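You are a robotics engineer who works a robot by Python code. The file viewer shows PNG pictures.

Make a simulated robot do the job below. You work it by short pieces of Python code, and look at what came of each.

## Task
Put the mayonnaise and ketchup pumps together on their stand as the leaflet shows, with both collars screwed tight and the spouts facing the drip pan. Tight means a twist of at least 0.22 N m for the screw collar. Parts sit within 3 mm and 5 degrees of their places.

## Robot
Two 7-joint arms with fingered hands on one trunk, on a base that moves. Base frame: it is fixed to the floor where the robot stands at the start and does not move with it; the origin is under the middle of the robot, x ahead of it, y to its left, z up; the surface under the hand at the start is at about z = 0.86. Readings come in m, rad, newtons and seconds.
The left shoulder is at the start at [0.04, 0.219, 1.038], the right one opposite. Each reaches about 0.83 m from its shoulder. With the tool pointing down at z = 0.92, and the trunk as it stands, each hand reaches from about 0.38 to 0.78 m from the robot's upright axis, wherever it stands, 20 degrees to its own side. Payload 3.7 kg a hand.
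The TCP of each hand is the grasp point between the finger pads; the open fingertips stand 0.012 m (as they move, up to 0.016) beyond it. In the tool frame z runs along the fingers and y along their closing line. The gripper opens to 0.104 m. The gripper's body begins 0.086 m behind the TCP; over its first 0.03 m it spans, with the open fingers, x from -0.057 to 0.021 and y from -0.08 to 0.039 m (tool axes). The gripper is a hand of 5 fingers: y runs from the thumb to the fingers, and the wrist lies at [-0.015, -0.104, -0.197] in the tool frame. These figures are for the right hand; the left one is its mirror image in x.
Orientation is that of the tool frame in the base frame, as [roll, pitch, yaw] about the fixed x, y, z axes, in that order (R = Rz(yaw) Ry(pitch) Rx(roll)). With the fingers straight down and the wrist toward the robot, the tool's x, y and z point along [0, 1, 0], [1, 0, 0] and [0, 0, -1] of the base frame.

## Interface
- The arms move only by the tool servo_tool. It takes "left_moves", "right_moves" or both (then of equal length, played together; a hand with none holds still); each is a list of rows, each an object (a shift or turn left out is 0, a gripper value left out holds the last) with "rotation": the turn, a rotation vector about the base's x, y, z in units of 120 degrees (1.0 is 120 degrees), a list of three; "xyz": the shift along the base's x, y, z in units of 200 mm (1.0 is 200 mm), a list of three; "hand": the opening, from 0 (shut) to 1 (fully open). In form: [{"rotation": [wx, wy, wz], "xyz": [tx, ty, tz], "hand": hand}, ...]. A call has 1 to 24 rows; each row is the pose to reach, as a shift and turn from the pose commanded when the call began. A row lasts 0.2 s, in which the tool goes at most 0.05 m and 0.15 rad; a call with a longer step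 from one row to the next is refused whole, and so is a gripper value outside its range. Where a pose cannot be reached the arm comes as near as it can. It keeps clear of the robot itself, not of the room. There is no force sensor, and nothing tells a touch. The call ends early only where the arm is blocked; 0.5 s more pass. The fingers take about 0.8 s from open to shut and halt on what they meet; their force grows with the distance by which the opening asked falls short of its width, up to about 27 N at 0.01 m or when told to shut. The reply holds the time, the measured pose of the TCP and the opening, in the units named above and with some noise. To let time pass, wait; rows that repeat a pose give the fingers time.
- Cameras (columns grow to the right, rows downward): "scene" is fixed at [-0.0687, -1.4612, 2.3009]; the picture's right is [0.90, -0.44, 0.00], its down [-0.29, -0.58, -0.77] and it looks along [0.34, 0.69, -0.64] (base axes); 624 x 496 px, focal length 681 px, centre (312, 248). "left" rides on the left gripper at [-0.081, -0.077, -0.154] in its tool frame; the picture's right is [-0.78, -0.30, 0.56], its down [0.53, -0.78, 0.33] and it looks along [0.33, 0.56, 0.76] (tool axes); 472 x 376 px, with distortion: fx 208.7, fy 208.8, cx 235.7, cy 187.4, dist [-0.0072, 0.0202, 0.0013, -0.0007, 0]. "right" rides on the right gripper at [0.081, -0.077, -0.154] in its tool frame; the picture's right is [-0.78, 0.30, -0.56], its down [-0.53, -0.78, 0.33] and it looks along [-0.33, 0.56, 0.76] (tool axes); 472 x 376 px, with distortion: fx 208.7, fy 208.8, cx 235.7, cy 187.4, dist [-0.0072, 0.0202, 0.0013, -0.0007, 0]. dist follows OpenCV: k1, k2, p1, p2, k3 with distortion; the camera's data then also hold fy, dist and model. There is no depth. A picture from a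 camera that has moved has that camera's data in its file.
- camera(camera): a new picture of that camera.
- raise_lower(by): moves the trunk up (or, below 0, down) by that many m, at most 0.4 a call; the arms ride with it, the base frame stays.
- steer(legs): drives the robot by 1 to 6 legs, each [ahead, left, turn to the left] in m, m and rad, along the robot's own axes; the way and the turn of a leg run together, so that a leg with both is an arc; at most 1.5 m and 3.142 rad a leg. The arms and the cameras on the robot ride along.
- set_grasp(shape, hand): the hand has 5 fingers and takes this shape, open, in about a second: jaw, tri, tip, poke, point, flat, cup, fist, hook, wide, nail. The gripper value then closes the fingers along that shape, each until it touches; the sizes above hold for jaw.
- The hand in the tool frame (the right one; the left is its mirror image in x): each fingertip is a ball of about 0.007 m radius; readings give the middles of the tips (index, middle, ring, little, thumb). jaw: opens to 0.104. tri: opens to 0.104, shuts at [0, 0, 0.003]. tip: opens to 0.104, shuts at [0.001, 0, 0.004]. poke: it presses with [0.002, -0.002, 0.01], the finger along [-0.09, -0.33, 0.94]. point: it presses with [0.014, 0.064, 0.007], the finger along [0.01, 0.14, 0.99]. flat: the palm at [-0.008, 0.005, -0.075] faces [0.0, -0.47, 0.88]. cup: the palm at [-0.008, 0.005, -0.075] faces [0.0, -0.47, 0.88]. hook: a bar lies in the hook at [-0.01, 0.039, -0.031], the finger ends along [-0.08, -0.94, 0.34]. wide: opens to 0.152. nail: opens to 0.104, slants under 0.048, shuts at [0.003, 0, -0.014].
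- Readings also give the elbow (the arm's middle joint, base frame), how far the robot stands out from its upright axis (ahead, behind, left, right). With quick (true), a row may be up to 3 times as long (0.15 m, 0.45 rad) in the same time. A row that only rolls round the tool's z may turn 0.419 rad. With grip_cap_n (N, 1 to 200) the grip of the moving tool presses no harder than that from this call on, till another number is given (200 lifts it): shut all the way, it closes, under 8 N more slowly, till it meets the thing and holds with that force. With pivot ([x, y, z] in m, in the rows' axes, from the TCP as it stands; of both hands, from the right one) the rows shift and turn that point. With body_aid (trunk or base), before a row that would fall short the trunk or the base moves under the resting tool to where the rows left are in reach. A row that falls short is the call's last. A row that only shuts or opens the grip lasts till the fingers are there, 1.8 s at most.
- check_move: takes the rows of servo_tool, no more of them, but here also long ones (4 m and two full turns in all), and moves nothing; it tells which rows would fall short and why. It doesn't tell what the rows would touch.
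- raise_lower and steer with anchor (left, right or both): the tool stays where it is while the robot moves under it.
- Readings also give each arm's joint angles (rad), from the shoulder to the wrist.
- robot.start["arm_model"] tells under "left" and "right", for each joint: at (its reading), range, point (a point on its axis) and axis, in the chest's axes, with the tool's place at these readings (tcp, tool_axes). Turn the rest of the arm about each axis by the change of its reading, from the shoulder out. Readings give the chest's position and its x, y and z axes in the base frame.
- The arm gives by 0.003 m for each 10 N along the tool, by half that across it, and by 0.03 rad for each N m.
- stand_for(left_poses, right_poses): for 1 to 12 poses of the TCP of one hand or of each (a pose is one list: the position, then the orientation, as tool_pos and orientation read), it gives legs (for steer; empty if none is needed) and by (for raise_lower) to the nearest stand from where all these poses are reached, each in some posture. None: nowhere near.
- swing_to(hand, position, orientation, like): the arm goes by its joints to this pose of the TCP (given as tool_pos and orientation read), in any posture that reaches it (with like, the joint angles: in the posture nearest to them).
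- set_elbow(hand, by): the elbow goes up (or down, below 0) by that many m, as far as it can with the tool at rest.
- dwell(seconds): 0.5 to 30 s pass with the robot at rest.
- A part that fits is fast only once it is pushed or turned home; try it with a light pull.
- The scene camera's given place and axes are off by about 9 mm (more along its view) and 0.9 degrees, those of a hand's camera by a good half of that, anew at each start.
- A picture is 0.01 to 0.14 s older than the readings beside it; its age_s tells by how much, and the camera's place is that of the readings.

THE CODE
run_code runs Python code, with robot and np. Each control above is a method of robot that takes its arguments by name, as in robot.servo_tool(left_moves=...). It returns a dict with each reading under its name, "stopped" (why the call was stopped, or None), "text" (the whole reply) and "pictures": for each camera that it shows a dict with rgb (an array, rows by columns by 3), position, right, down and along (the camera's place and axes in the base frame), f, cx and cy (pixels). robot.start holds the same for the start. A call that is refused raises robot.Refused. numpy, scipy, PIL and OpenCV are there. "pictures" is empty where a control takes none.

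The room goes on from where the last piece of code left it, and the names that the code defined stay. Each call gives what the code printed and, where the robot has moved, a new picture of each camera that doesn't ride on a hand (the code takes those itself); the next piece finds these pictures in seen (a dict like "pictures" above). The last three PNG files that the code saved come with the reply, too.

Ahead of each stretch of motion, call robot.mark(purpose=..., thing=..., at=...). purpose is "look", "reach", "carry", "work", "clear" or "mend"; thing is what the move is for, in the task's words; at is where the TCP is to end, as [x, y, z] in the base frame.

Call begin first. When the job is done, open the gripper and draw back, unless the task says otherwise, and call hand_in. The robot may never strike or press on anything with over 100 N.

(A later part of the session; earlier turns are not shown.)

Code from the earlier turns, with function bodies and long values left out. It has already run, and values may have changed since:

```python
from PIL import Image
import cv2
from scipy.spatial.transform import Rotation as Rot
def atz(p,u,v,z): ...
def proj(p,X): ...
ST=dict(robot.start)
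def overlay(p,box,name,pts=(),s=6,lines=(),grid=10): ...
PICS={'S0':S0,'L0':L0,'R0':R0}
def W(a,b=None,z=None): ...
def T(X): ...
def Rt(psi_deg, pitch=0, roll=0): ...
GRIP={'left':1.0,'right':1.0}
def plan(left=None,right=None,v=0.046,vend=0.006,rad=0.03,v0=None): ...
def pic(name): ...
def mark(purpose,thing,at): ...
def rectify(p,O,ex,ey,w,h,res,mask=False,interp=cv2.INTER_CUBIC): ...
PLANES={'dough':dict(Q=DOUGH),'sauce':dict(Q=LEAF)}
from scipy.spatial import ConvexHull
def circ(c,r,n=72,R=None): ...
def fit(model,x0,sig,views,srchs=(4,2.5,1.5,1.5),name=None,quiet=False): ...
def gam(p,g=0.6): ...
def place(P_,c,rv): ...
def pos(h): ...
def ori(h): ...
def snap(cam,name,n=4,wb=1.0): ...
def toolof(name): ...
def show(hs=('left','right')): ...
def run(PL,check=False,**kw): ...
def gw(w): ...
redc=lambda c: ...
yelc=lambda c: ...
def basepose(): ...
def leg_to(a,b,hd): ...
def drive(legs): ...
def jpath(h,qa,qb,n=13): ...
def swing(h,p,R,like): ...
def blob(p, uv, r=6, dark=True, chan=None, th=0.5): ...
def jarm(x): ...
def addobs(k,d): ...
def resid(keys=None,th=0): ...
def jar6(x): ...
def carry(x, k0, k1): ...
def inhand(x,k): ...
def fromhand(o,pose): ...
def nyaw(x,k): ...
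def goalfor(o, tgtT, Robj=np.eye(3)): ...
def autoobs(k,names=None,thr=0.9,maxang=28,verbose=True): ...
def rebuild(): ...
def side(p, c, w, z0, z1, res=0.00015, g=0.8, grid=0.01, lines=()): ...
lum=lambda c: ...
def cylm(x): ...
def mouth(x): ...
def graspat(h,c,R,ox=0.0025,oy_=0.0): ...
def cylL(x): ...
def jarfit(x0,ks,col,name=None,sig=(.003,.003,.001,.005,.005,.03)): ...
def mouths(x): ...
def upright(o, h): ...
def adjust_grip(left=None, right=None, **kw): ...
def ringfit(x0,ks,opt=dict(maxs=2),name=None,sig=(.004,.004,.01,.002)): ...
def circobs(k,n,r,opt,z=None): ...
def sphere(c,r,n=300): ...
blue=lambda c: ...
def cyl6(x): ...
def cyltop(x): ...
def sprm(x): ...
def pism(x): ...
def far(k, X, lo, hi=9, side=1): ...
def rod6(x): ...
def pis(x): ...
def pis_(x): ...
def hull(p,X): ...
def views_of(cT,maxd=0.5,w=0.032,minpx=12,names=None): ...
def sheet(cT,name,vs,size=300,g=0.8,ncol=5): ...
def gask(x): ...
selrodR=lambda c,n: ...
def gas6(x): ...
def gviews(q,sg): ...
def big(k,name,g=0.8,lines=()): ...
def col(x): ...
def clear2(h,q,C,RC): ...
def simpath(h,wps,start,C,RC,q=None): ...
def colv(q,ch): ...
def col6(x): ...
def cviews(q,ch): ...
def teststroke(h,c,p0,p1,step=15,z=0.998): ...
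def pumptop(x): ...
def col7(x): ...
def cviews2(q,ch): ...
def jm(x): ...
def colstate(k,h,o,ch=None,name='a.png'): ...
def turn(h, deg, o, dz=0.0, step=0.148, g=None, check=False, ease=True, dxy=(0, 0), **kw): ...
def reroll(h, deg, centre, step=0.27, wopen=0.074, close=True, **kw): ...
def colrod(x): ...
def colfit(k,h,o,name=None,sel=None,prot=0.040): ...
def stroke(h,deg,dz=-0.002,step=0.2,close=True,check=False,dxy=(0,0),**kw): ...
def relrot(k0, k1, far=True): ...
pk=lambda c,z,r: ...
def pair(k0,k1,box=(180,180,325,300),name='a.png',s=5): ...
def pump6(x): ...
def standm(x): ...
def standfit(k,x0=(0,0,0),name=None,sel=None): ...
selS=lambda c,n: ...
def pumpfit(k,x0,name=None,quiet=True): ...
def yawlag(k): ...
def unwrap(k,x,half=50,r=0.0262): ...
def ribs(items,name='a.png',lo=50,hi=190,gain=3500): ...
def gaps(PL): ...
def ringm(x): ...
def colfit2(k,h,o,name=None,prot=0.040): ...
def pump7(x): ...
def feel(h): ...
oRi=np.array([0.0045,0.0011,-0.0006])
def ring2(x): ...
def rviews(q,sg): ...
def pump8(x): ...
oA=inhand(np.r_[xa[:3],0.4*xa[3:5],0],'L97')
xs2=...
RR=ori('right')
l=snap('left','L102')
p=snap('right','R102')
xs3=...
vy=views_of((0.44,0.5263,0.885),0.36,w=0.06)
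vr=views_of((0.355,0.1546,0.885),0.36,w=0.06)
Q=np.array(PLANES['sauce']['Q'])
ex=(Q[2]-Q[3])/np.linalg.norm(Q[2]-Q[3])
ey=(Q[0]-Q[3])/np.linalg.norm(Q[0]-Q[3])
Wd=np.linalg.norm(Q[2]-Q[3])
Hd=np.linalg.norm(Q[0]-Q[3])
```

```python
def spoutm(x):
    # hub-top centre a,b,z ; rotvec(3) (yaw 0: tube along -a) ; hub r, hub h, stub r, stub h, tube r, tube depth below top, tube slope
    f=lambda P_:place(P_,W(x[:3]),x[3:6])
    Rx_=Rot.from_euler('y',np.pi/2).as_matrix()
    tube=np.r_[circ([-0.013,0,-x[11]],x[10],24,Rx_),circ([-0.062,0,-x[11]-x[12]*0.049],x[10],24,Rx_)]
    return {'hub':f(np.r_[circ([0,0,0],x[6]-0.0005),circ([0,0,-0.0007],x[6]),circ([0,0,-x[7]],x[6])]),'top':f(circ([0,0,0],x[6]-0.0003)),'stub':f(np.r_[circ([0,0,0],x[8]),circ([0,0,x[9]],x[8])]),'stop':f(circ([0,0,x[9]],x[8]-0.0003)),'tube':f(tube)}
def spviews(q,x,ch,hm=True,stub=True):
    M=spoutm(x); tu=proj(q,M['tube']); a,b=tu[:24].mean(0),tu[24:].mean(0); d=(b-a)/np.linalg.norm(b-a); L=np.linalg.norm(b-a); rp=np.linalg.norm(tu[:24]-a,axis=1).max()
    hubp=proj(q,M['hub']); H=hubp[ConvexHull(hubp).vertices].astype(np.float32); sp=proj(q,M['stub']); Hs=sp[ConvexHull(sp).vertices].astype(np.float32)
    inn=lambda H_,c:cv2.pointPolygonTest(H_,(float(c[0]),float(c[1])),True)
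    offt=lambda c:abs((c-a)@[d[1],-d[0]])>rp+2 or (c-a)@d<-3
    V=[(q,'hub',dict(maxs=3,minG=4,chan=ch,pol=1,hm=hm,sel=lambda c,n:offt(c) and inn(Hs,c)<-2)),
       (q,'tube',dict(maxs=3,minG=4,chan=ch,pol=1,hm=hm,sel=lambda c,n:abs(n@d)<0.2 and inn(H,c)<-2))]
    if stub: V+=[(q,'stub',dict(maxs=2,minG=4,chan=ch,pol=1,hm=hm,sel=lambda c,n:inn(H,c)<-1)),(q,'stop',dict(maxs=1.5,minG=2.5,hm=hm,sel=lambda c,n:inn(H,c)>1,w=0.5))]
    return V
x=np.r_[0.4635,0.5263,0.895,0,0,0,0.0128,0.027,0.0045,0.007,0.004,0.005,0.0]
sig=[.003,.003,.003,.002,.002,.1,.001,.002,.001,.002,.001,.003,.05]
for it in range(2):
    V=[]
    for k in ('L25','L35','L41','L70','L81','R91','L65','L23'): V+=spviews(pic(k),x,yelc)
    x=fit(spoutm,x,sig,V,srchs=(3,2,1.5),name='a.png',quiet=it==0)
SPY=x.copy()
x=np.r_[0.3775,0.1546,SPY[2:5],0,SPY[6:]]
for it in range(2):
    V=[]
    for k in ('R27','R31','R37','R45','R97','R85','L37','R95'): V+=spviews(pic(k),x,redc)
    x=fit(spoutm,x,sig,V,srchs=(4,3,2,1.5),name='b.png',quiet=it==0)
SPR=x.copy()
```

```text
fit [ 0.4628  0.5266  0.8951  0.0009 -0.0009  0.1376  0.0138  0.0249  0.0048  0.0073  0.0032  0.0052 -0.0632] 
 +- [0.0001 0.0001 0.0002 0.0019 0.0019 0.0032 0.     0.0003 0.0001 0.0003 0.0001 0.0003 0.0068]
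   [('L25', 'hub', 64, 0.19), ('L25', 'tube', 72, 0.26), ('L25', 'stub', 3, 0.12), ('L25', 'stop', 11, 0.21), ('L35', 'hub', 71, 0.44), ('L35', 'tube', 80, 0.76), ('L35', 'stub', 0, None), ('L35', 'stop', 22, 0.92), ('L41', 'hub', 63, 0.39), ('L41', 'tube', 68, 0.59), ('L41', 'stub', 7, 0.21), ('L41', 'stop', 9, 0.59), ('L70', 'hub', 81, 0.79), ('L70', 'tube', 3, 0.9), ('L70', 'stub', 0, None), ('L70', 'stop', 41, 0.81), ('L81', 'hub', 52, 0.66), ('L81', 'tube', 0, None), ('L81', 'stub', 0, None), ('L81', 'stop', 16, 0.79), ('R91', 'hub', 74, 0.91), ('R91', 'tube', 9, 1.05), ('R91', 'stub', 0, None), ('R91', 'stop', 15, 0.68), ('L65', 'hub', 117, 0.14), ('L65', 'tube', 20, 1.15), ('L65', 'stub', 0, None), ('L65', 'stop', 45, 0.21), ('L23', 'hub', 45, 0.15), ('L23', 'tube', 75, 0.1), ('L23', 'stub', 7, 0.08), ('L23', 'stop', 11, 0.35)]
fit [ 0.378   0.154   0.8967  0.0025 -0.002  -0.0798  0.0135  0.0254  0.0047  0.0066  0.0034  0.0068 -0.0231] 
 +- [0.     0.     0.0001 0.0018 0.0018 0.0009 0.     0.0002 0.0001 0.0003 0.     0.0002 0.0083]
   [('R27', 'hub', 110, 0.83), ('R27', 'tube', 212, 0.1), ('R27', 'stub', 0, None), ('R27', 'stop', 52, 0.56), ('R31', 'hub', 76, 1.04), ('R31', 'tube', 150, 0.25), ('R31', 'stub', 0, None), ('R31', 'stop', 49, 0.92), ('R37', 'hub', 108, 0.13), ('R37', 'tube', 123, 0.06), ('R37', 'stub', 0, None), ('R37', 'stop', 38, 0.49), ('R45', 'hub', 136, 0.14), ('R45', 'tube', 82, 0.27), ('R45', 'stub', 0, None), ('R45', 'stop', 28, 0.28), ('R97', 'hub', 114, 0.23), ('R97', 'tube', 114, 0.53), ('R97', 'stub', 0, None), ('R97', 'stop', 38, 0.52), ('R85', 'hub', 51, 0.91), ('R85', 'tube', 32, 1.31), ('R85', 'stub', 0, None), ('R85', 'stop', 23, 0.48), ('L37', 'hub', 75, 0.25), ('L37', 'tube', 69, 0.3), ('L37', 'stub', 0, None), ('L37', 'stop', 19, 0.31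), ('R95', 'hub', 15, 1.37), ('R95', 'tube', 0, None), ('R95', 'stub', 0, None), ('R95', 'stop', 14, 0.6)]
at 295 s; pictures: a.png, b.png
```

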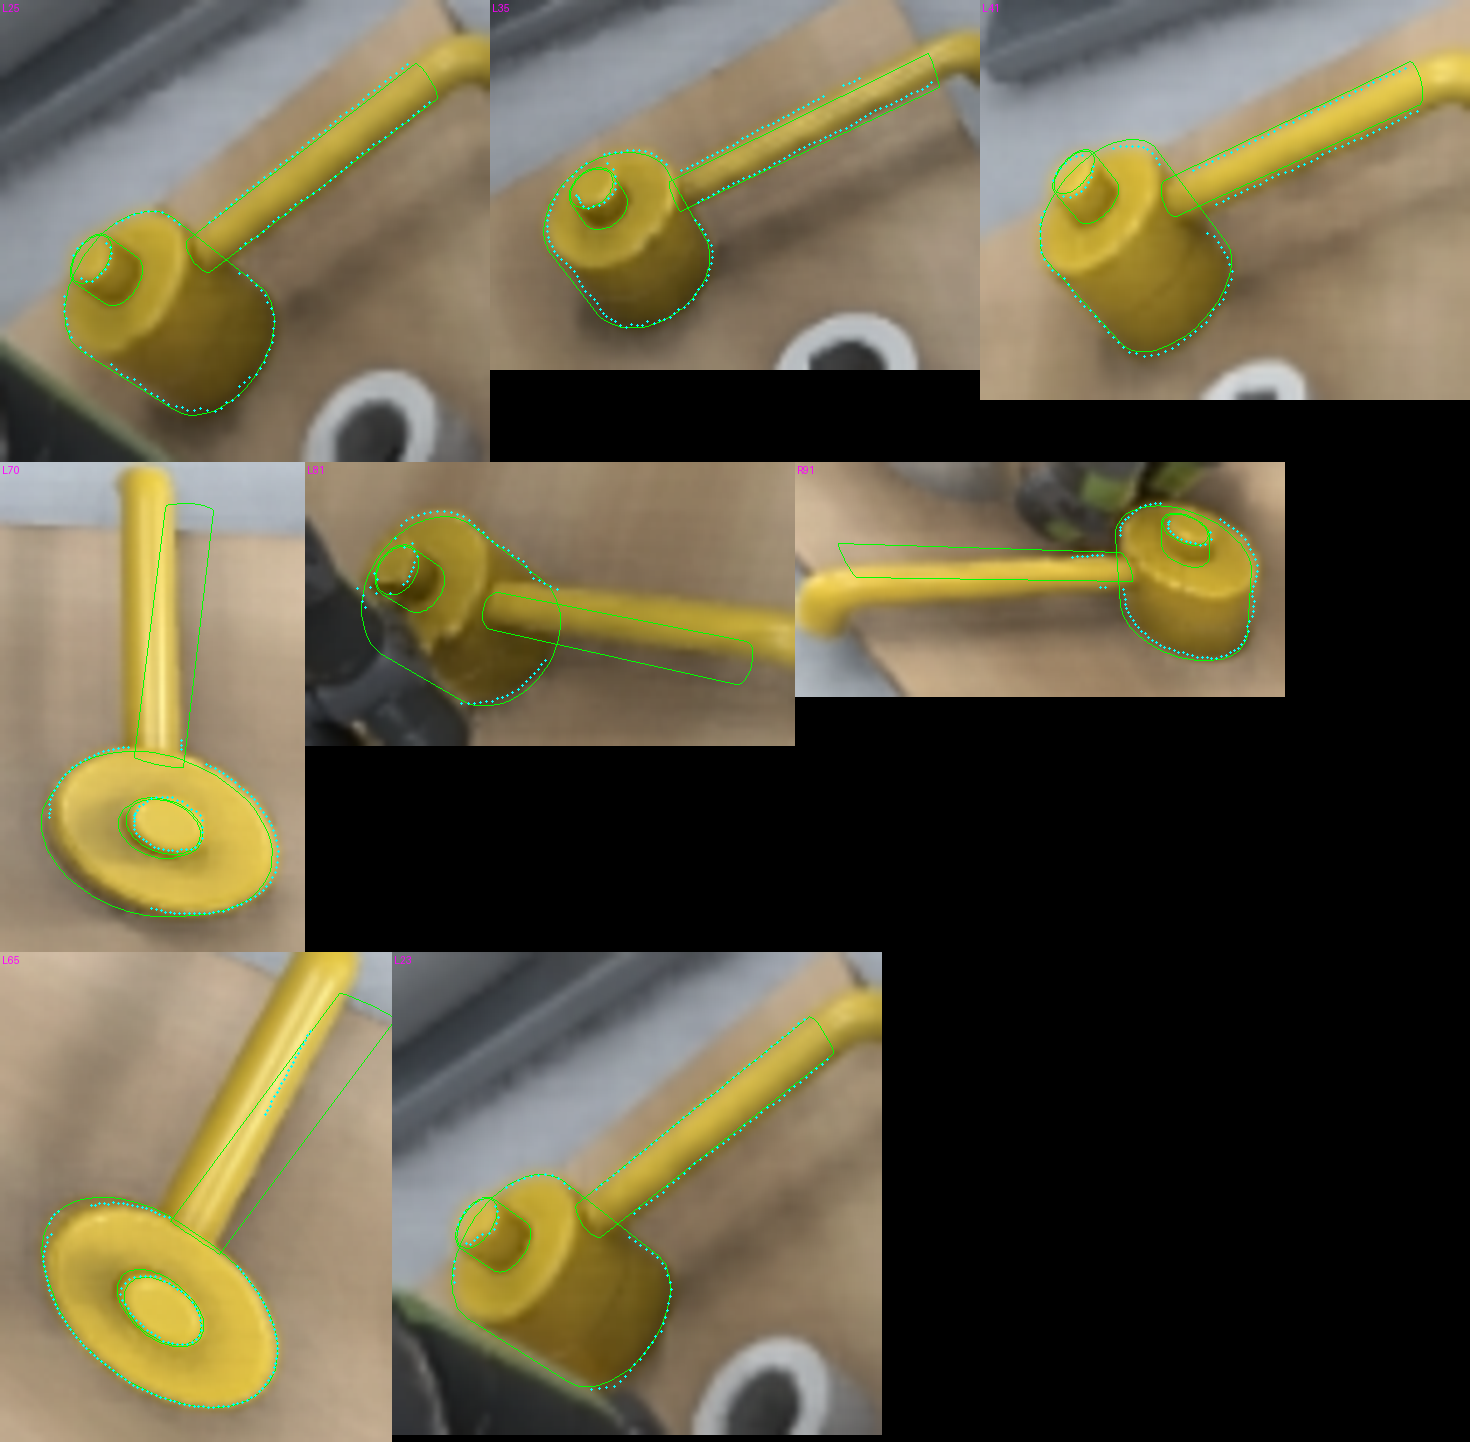

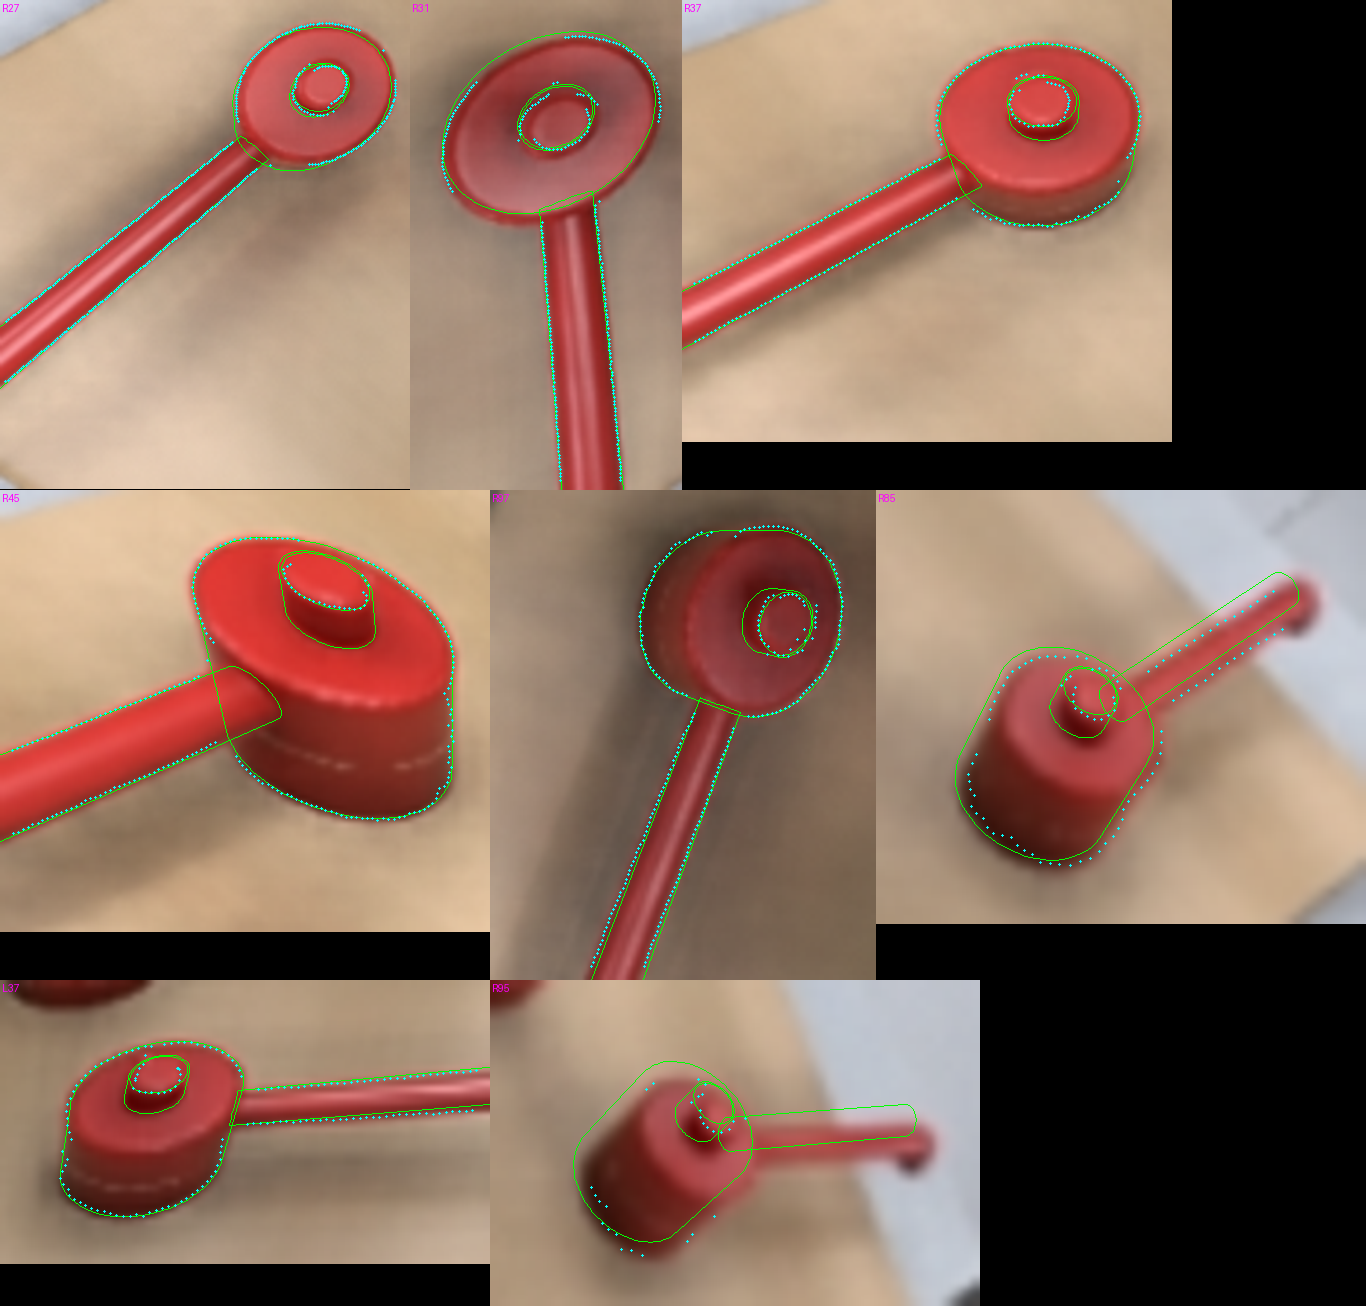

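```python
x=np.r_[0.4628,0.5266,0.8955,0,0,0.05,SPR[6:12],0.0]
sig2=[.003,.003,.001,.002,.002,.1,.0005,.001,.0005,.001,.0005,.002,.01]
for it in range(2):
    V=[]
    for k in ('L25','L35','L41','L70','L81','R91','L65','L23'): V+=spviews(pic(k),x,yelc)
    x=fit(spoutm,x,sig2,V,srchs=(3,2,1.5),name='a.png',quiet=True)
SPY=x.copy(); print(SPY)
vy=views_of((0.53,0.57,0.878),0.34,w=0.026); vr=views_of((0.389,0.093,0.878),0.34,w=0.026)
print([(v[0],round(v[4],2),int(v[5])) for v in vy]); print([(v[0],round(v[4],2),int(v[5])) for v in vr])
sheet(None,'b.png',sorted(vy,key=lambda a:a[5])[::2][:10]+sorted(vr,key=lambda a:a[5])[::2][:10])
```

```text
[ 0.4628  0.5266  0.8951  0.001  -0.0009  0.2269  0.0138  0.0249  0.0048  0.0073  0.0035  0.0061  0.006 ]
[('L15', np.float64(0.34), 65), ('L16', np.float64(0.3), 62), ('L17', np.float64(0.3), 62), ('L34', np.float64(0.28), 49), ('L35', np.float64(0.28), 49), ('L36', np.float64(0.28), 49), ('L41', np.float64(0.33), 31), ('L42', np.float64(0.32), 29), ('L44', np.float64(0.32), 29)]
[('R18', np.float64(0.32), 79), ('R19', np.float64(0.28), 78), ('R20', np.float64(0.28), 78), ('R25', np.float64(0.21), 72), ('R26', np.float64(0.18), 68), ('R27', np.float64(0.18), 68), ('R28', np.float64(0.19), 69), ('R31', np.float64(0.19), 70), ('R33', np.float64(0.19), 70), ('R37', np.float64(0.23), 76), ('R40', np.float64(0.23), 76), ('R45', np.float64(0.23), 52), ('R46', np.float64(0.22), 51), ('R48', np.float64(0.22), 51), ('R97', np.float64(0.23), 54), ('R98', np.float64(0.21), 50), ('R102', np.float64(0.21), 50)]
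at 295 s; pictures: a.png, b.png
```

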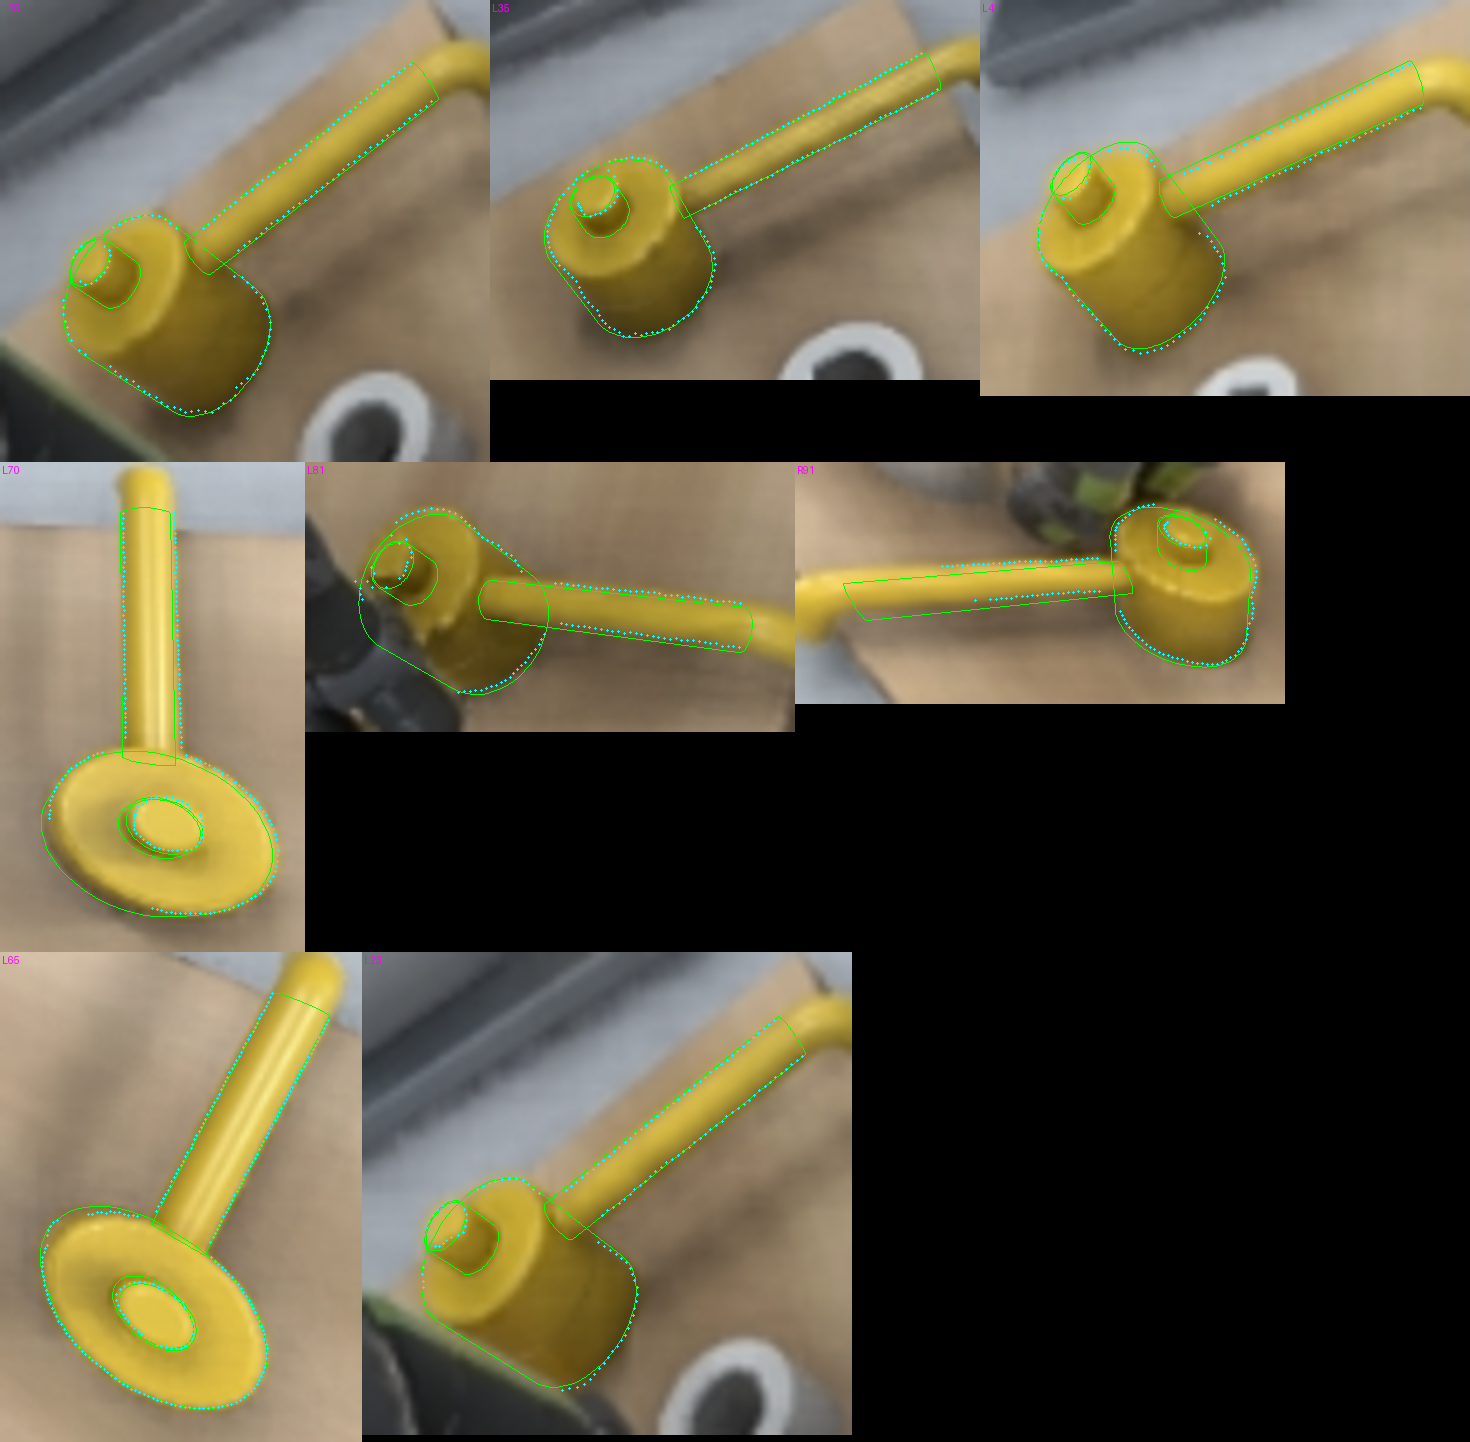

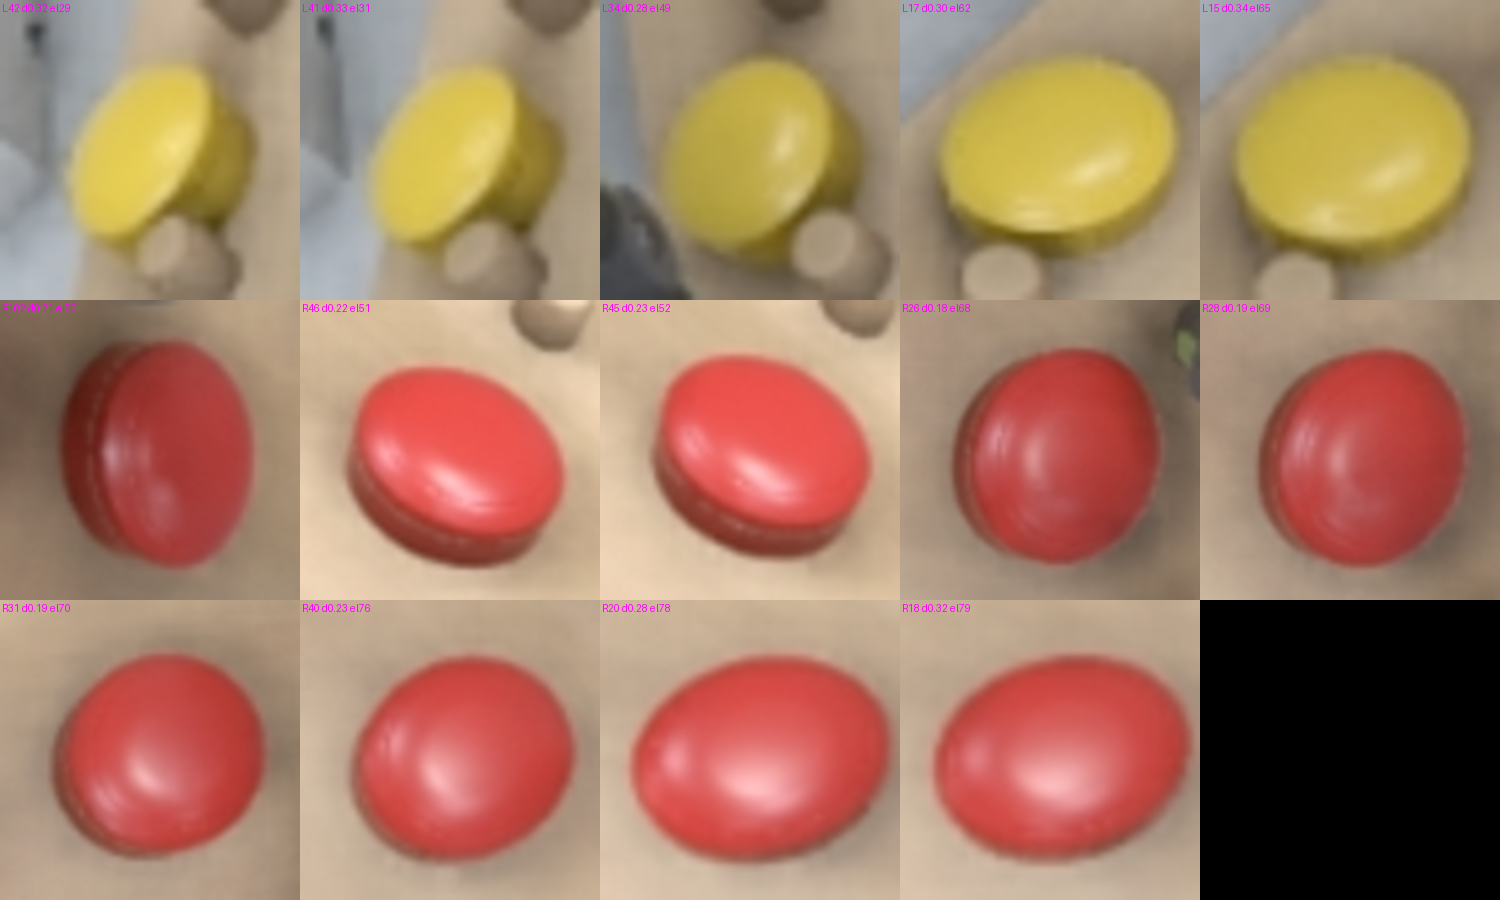

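```python
import inspect
show()
```

```text
left T [0.4998 0.3912 1.0209] psi -34.99 tilt [ 0.32 -1.69] read-cmd [ 0.2  0.3 -0.2] [ 6. -0. -1.] w 0.042 elb [0.284 0.721 1.283] q [ 1.78  0.68 -1.89  1.92  1.22 -0.79  0.78]
right T [0.4438 0.1423 0.8818] psi -4.65 tilt [0.15 0.05] read-cmd [ 1.   0.9 -0.4] [ 1. -3.  6.] w 0.0201 elb [ 0.306 -0.114  1.229] q [ 1.6   0.8  -2.21  2.19 -2.65  1.2  -1.22]
t 295.2 base [0.0098 0.303 ] hd 3.1 chest z 1.2328
at 295 s; pictures: none, as the robot has not moved
```

```python
pS=snap('scene','S103'); pL=snap('left','L103'); pR=snap('right','R103')
Image.fromarray(pS['rgb']).resize((1248,992),Image.BICUBIC).save('s.png')
big('L103','l.png'); big('R103','r.png')
```

```text
L103 cam-cmd [ 1.2 -0.  -0.9] [ 6. -1.  1.] read-cmd [ 0.2  0.3 -0.2] [ 6. -0. -1.]
R103 cam-cmd [1.8 2.7 1. ] [ 2. -3.  3.] read-cmd [ 1.   0.9 -0.4] [ 1. -3.  6.]
at 295 s; pictures: s.png, l.png, r.png
```

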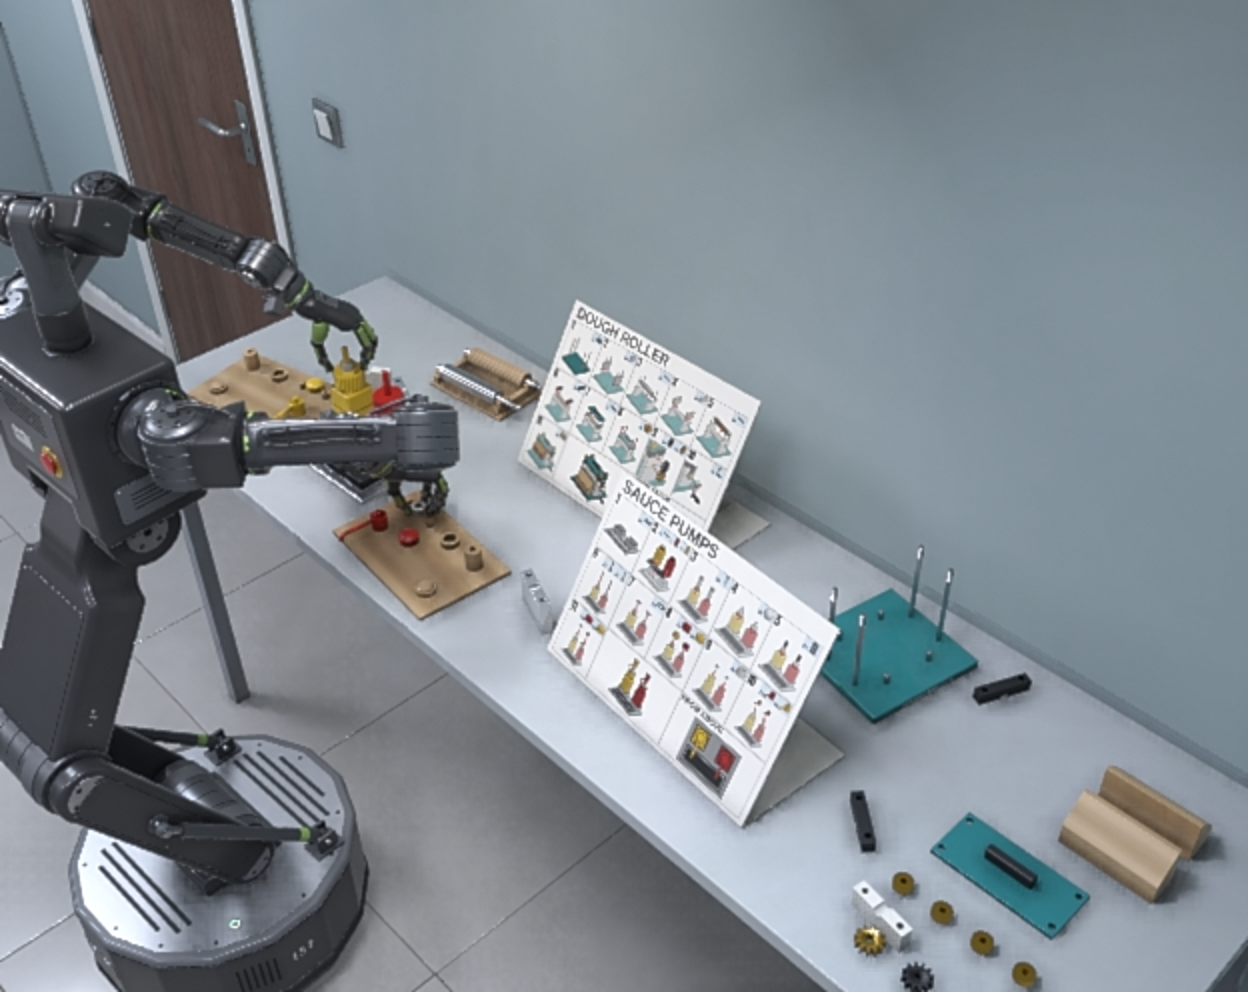

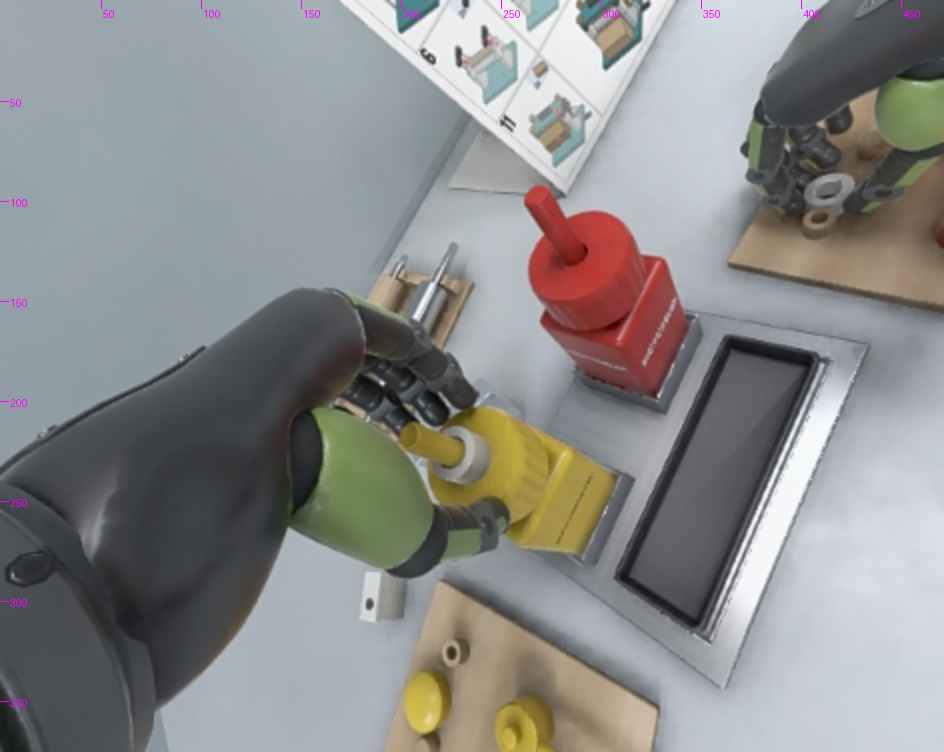

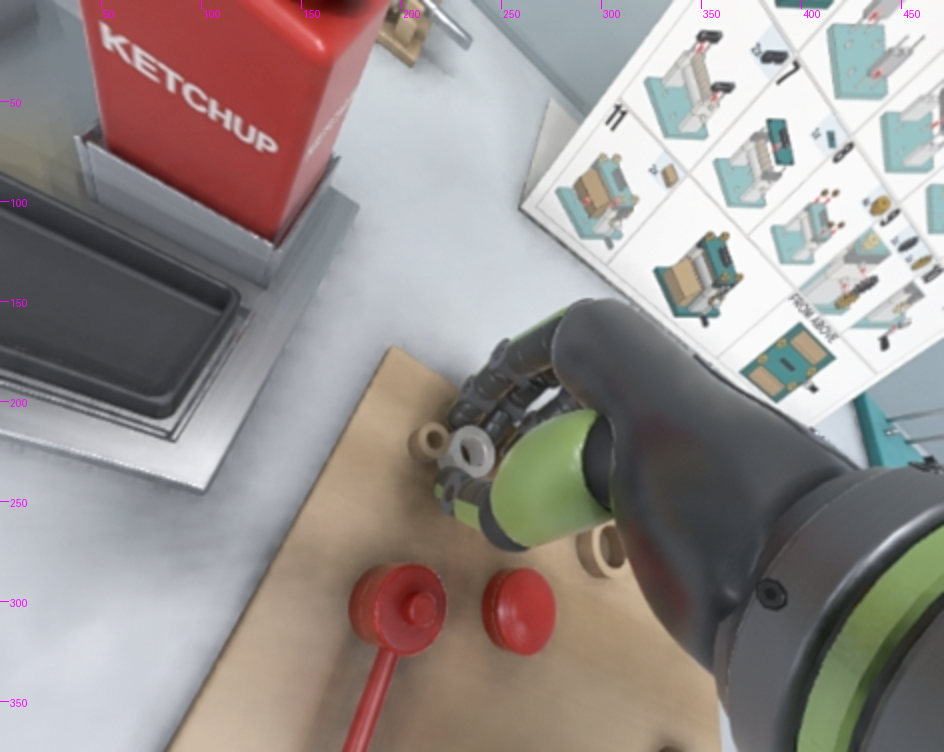

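```python
overlay(gam(pL,1.0),(385,65,445,130),'a.png',s=14)
overlay(gam(pR,1.0),(195,190,275,265),'b.png',s=12)
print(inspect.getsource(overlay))
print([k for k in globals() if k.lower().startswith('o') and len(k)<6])
print(pos('right'),T(pos('right')),GRIP)
```

```text
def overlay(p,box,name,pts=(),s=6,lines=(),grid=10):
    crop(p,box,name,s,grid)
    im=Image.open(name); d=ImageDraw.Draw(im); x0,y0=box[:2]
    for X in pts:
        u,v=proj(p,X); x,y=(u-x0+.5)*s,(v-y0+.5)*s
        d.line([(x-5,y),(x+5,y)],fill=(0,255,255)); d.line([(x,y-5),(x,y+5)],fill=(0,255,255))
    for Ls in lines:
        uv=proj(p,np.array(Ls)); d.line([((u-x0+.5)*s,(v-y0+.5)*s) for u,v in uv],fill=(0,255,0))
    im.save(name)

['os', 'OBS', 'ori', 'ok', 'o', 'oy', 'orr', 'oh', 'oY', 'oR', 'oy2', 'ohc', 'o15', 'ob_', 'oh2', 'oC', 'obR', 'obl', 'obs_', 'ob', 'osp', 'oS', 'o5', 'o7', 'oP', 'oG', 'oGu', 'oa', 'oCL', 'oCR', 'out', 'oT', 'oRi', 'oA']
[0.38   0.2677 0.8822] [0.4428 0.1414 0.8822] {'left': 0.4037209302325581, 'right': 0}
at 295 s; pictures: a.png, b.png
```

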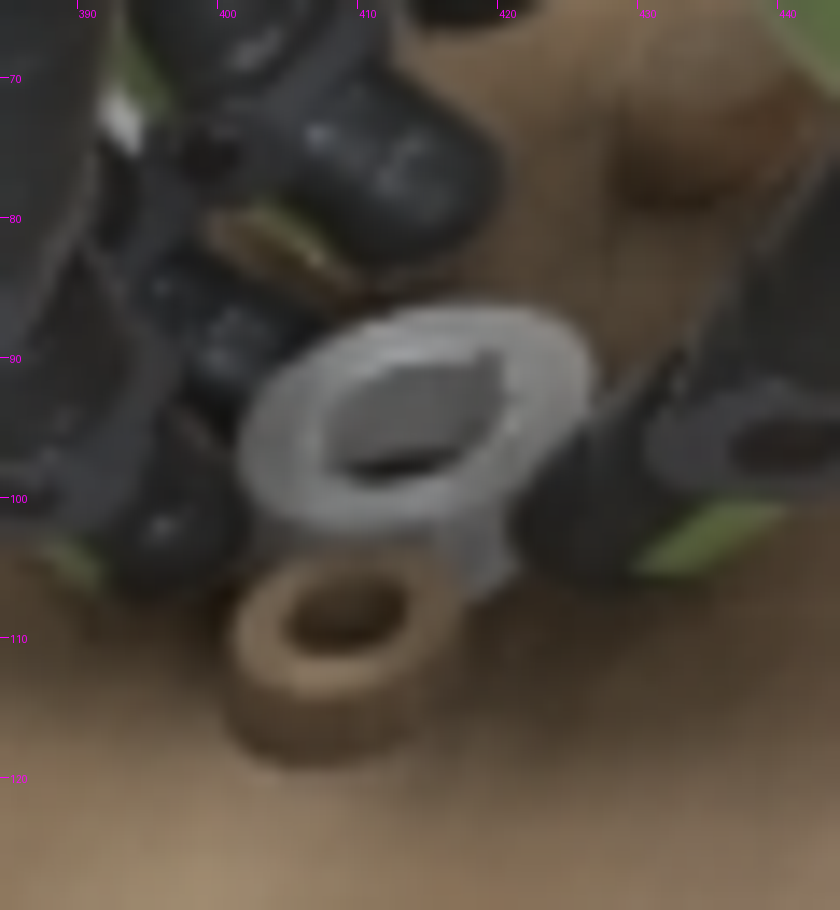

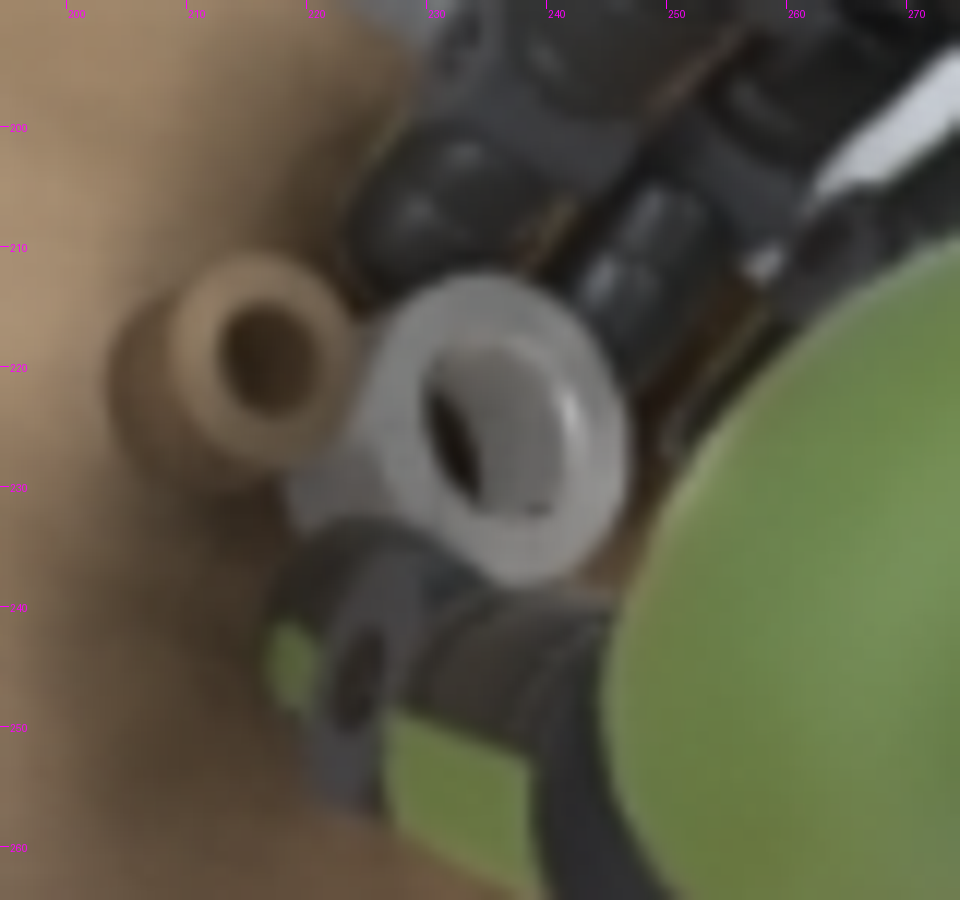

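```python
print('oRi',oRi); print('oA',oA)
x0=np.r_[T(toolof('R103')[0]+toolof('R103')[1]@np.array([-0.0049,0.0035,-0.0005])),0.15,0.0,0.012,0.0064,0.0145,0.0064]
print(x0)
xr=fit(ring2,x0,[.002,.002,.002,.3,.3,.0002,.0003,.0007,.0002],rviews(pR,-1),name='a.png')
print(inhand(np.r_[xr[:5],0],'R103'))
```

```text
oRi [ 0.0045  0.0011 -0.0006]
oA (array([ 0.0053,  0.001 , -0.0006]), array([[ 0.5728,  0.8193, -0.0258],
       [ 0.8197, -0.5723,  0.0246],
       [ 0.0054, -0.0353, -0.9994]]))
[0.4468 0.1375 0.8829 0.15   0.     0.012  0.0064 0.0145 0.0064]
fit [ 0.4468  0.1378  0.8836 -0.0102  0.0275  0.0122  0.0062  0.0146  0.0064] 
 +- [0.0007 0.0008 0.0014 0.0226 0.0263 0.0001 0.0002 0.0006 0.0002]
   [('R103', 'top', 73, 0.11), ('R103', 'hole', 19, 0.26), ('R103', 'hbot', 2, 0.31)]
(array([-0.0046,  0.0035, -0.0012]), array([[ 0.084 ,  0.9964,  0.0134],
       [ 0.996 , -0.0843,  0.0285],
       [ 0.0295,  0.011 , -0.9995]]))
at 295 s; pictures: a.png
```

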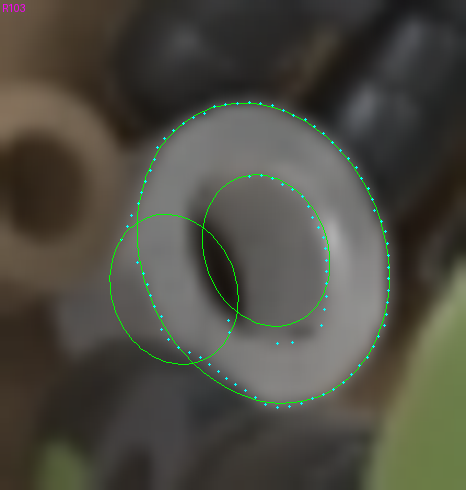

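```python
def m2(x):
    d=ring2(x[:9]); y=x[:9].copy(); y[:3]+=x[9:12]; e=ring2(y); d.update({k+'L':v for k,v in e.items()}); return d
uv=proj(pL,W(xr[:3])); print(uv)
cL=T(atz(pL,(414,94),0.8836)) if True else None
print(cL)
x0=np.r_[xr,cL-xr[:3]]
V=[(pR,'top',dict(maxs=2.5,minG=3,chan=lum,pol=1,hm=False)),(pL,'topL',dict(maxs=2.5,minG=3,chan=lum,pol=1,hm=False)),(pR,'hole',dict(maxs=2,minG=3,chan=lum,pol=-1,hm=False)),(pL,'holeL',dict(maxs=2,minG=3,chan=lum,pol=-1,hm=False))]
x2=fit(m2,x0,[.002,.002,.002,.3,.3,.0002,.0005,.0007,.0002,.003,.003,.003],V,name='a.png')
```

```text
[412.5267  94.7525]
Traceback (most recent call last):
  File "code190", line 4, in <module>
    cL=T(atz(pL,(414,94),0.8836)) if True else None
         ~~~^^^^^^^^^^^^^^^^^^^^
TypeError: atz() missing 1 required positional argument: 'z'
at 295 s; pictures: none, as the robot has not moved
```

```python
cL=T(atz(pL,414,94,0.8836))
print(cL)
x0=np.r_[xr,cL-xr[:3]]
V=[(pR,'top',dict(maxs=2.5,minG=3,chan=lum,pol=1,hm=False)),(pL,'topL',dict(maxs=2.5,minG=3,chan=lum,pol=1,hm=False)),(pR,'hole',dict(maxs=2,minG=3,chan=lum,pol=-1,hm=False)),(pL,'holeL',dict(maxs=2,minG=3,chan=lum,pol=-1,hm=False))]
x2=fit(m2,x0,[.002,.002,.002,.3,.3,.0002,.0005,.0007,.0002,.003,.003,.003],V,name='a.png')
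```

```text
[0.4458 0.1366 0.8836]
fit [ 0.4466  0.138   0.8838 -0.0112  0.0113  0.0122  0.0064  0.0146  0.0064 -0.0007 -0.0013 -0.0008] 
 +- [0.0007 0.0008 0.0014 0.0196 0.0207 0.0001 0.0001 0.0007 0.0002 0.0005 0.0016 0.0019]
   [('R103', 'top', 73, 0.14), ('L103', 'topL', 66, 0.11), ('R103', 'hole', 39, 0.43), ('L103', 'holeL', 34, 0.31)]
at 295 s; pictures: a.png
```

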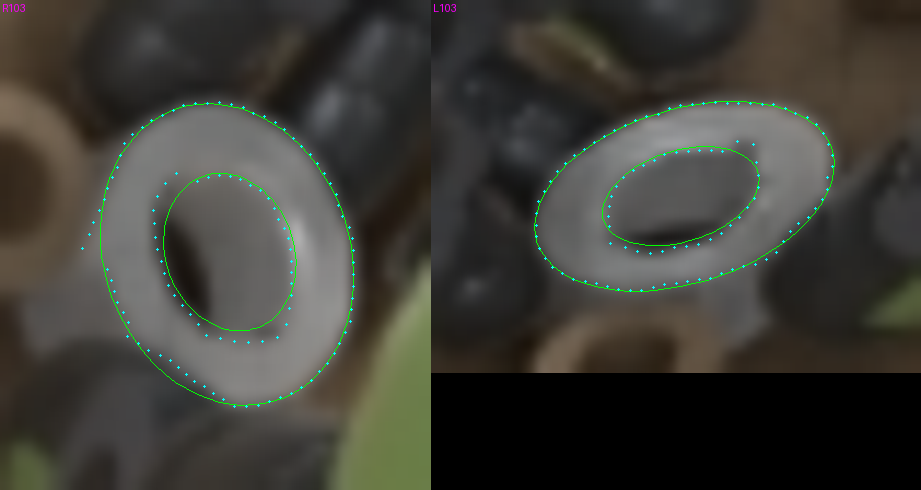

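```python
oRg=inhand(np.r_[x2[:3],0,0,0],'R103'); print(oRg[0])
RLs=Rt(-50); RRr=Rt(-10)
pl=T(pos('left')); pr=T(pos('right'))
hovL=graspat('left',W(SPY[0],SPY[1],0.935),RLs,0.003)
hovR=W(0.508,0.2823,1.089)-RRr@np.array([oRg[0][0],oRg[0][1],0])
print(T(hovL),T(hovR),SPY,SPR)
PL=plan(left=[(W(pl[0],pl[1],1.078),None,None),(W(0.48,0.49,1.078),Rt(-44),gw(0.052)),(hovL+[0,0,0.03],RLs,gw(0.052)),(hovL,RLs,gw(0.052))],
        right=[(W(pr[0],pr[1],0.93),None,None),(W(0.455,0.16,1.089),RRr,None),(hovR,RRr,None)],v0=0.012)
print(len(PL['left']),gaps(PL)); run(PL,check=True)
for a,b in zip(PL['left'],PL['right']): print(T(a[0]),T(b[0]))
```

```text
[-0.0044  0.0033 -0.0014]
[0.4605 0.5247 0.935 ] [0.5055 0.2872 1.089 ] [ 0.4628  0.5266  0.8951  0.001  -0.0009  0.2269  0.0138  0.0249  0.0048  0.0073  0.0035  0.0061  0.006 ] [ 0.378   0.154   0.8967  0.0025 -0.002  -0.0798  0.0135  0.0254  0.0047  0.0066  0.0034  0.0068 -0.0231]
10 [0.137, 0.134, 0.142, 0.162, 0.183, 0.178, 0.173, 0.173, 0.174, 0.175]
10 rows: in reach
[0.4996 0.3909 1.0378] [0.4428 0.1414 0.9017]
[0.4987 0.3951 1.0662] [0.4437 0.1428 0.9365]
[0.4919 0.4298 1.078 ] [0.4467 0.1474 0.9811]
[0.484  0.4695 1.0772] [0.4501 0.1526 1.0258]
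[0.4756 0.4977 1.0525] [0.4541 0.1591 1.0703]
[0.4692 0.5092 1.0154] [0.4684 0.1936 1.089 ]
[0.4641 0.5184 0.9849] [0.483  0.2305 1.089 ]
[0.4613 0.5233 0.9609] [0.4941 0.2583 1.089 ]
[0.4605 0.5247 0.9442] [0.5016 0.2772 1.089 ]
[0.4605 0.5247 0.935 ] [0.5055 0.2872 1.089 ]
at 295 s; pictures: scene
```

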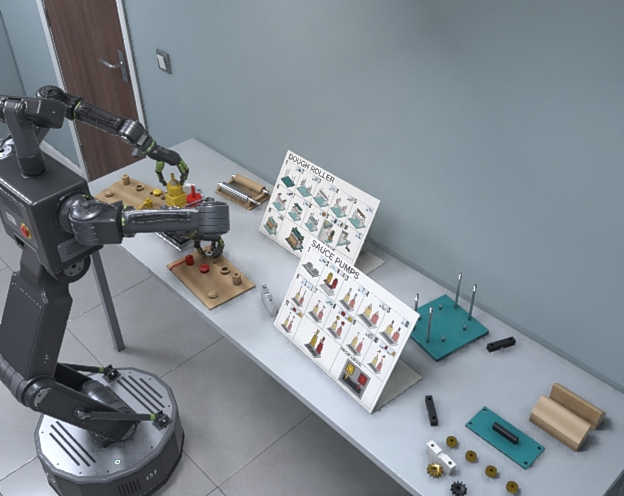

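```python
PL=plan(left=[(W(pl[0],pl[1],1.09),None,None),(W(0.48,0.495,1.085),Rt(-44),gw(0.052)),(hovL+[0,0,0.03],RLs,gw(0.052)),(hovL,RLs,gw(0.052))],
        right=[(W(pr[0],pr[1],0.935),None,None),(W(0.455,0.16,1.092),RRr,None),(hovR,RRr,None)],v0=0.012)
mark('carry','white ring of the ketchup pump',hovR)
run(PL); show()
pL=snap('left','L104'); pR=snap('right','R104'); big('L104','l.png'); big('R104','r.png')
```

```text
left T [0.4613 0.525  0.9317] psi -50.03 tilt [0.03 0.14] read-cmd [ 0.8  0.3 -3.3] [ 3. -1. -1.] w 0.0512 elb [0.2   0.8   1.235] q [ 1.62  1.04 -1.98  1.9   1.53 -0.58 -0.09]
right T [0.5061 0.2874 1.0904] psi -10.09 tilt [-0.11 -0.1 ] read-cmd [0.6 0.2 1.4] [-2.  2. -2.] w 0.0188 elb [0.348 0.006 1.351] q [ 1.99  0.36 -1.87  1.87 -1.88  1.42 -1.38]
t 298.4 base [0.0098 0.303 ] hd 3.1 chest z 1.2323
L104 cam-cmd [ 1.8  0.7 -1.5] [ 2. -2. -0.] read-cmd [ 0.8  0.3 -3.3] [ 3. -1. -1.]
R104 cam-cmd [0.2 0.5 1.6] [-1.  0. -2.] read-cmd [0.6 0.2 1.4] [-2.  2. -2.]
at 298 s; pictures: scene, l.png, r.png
```

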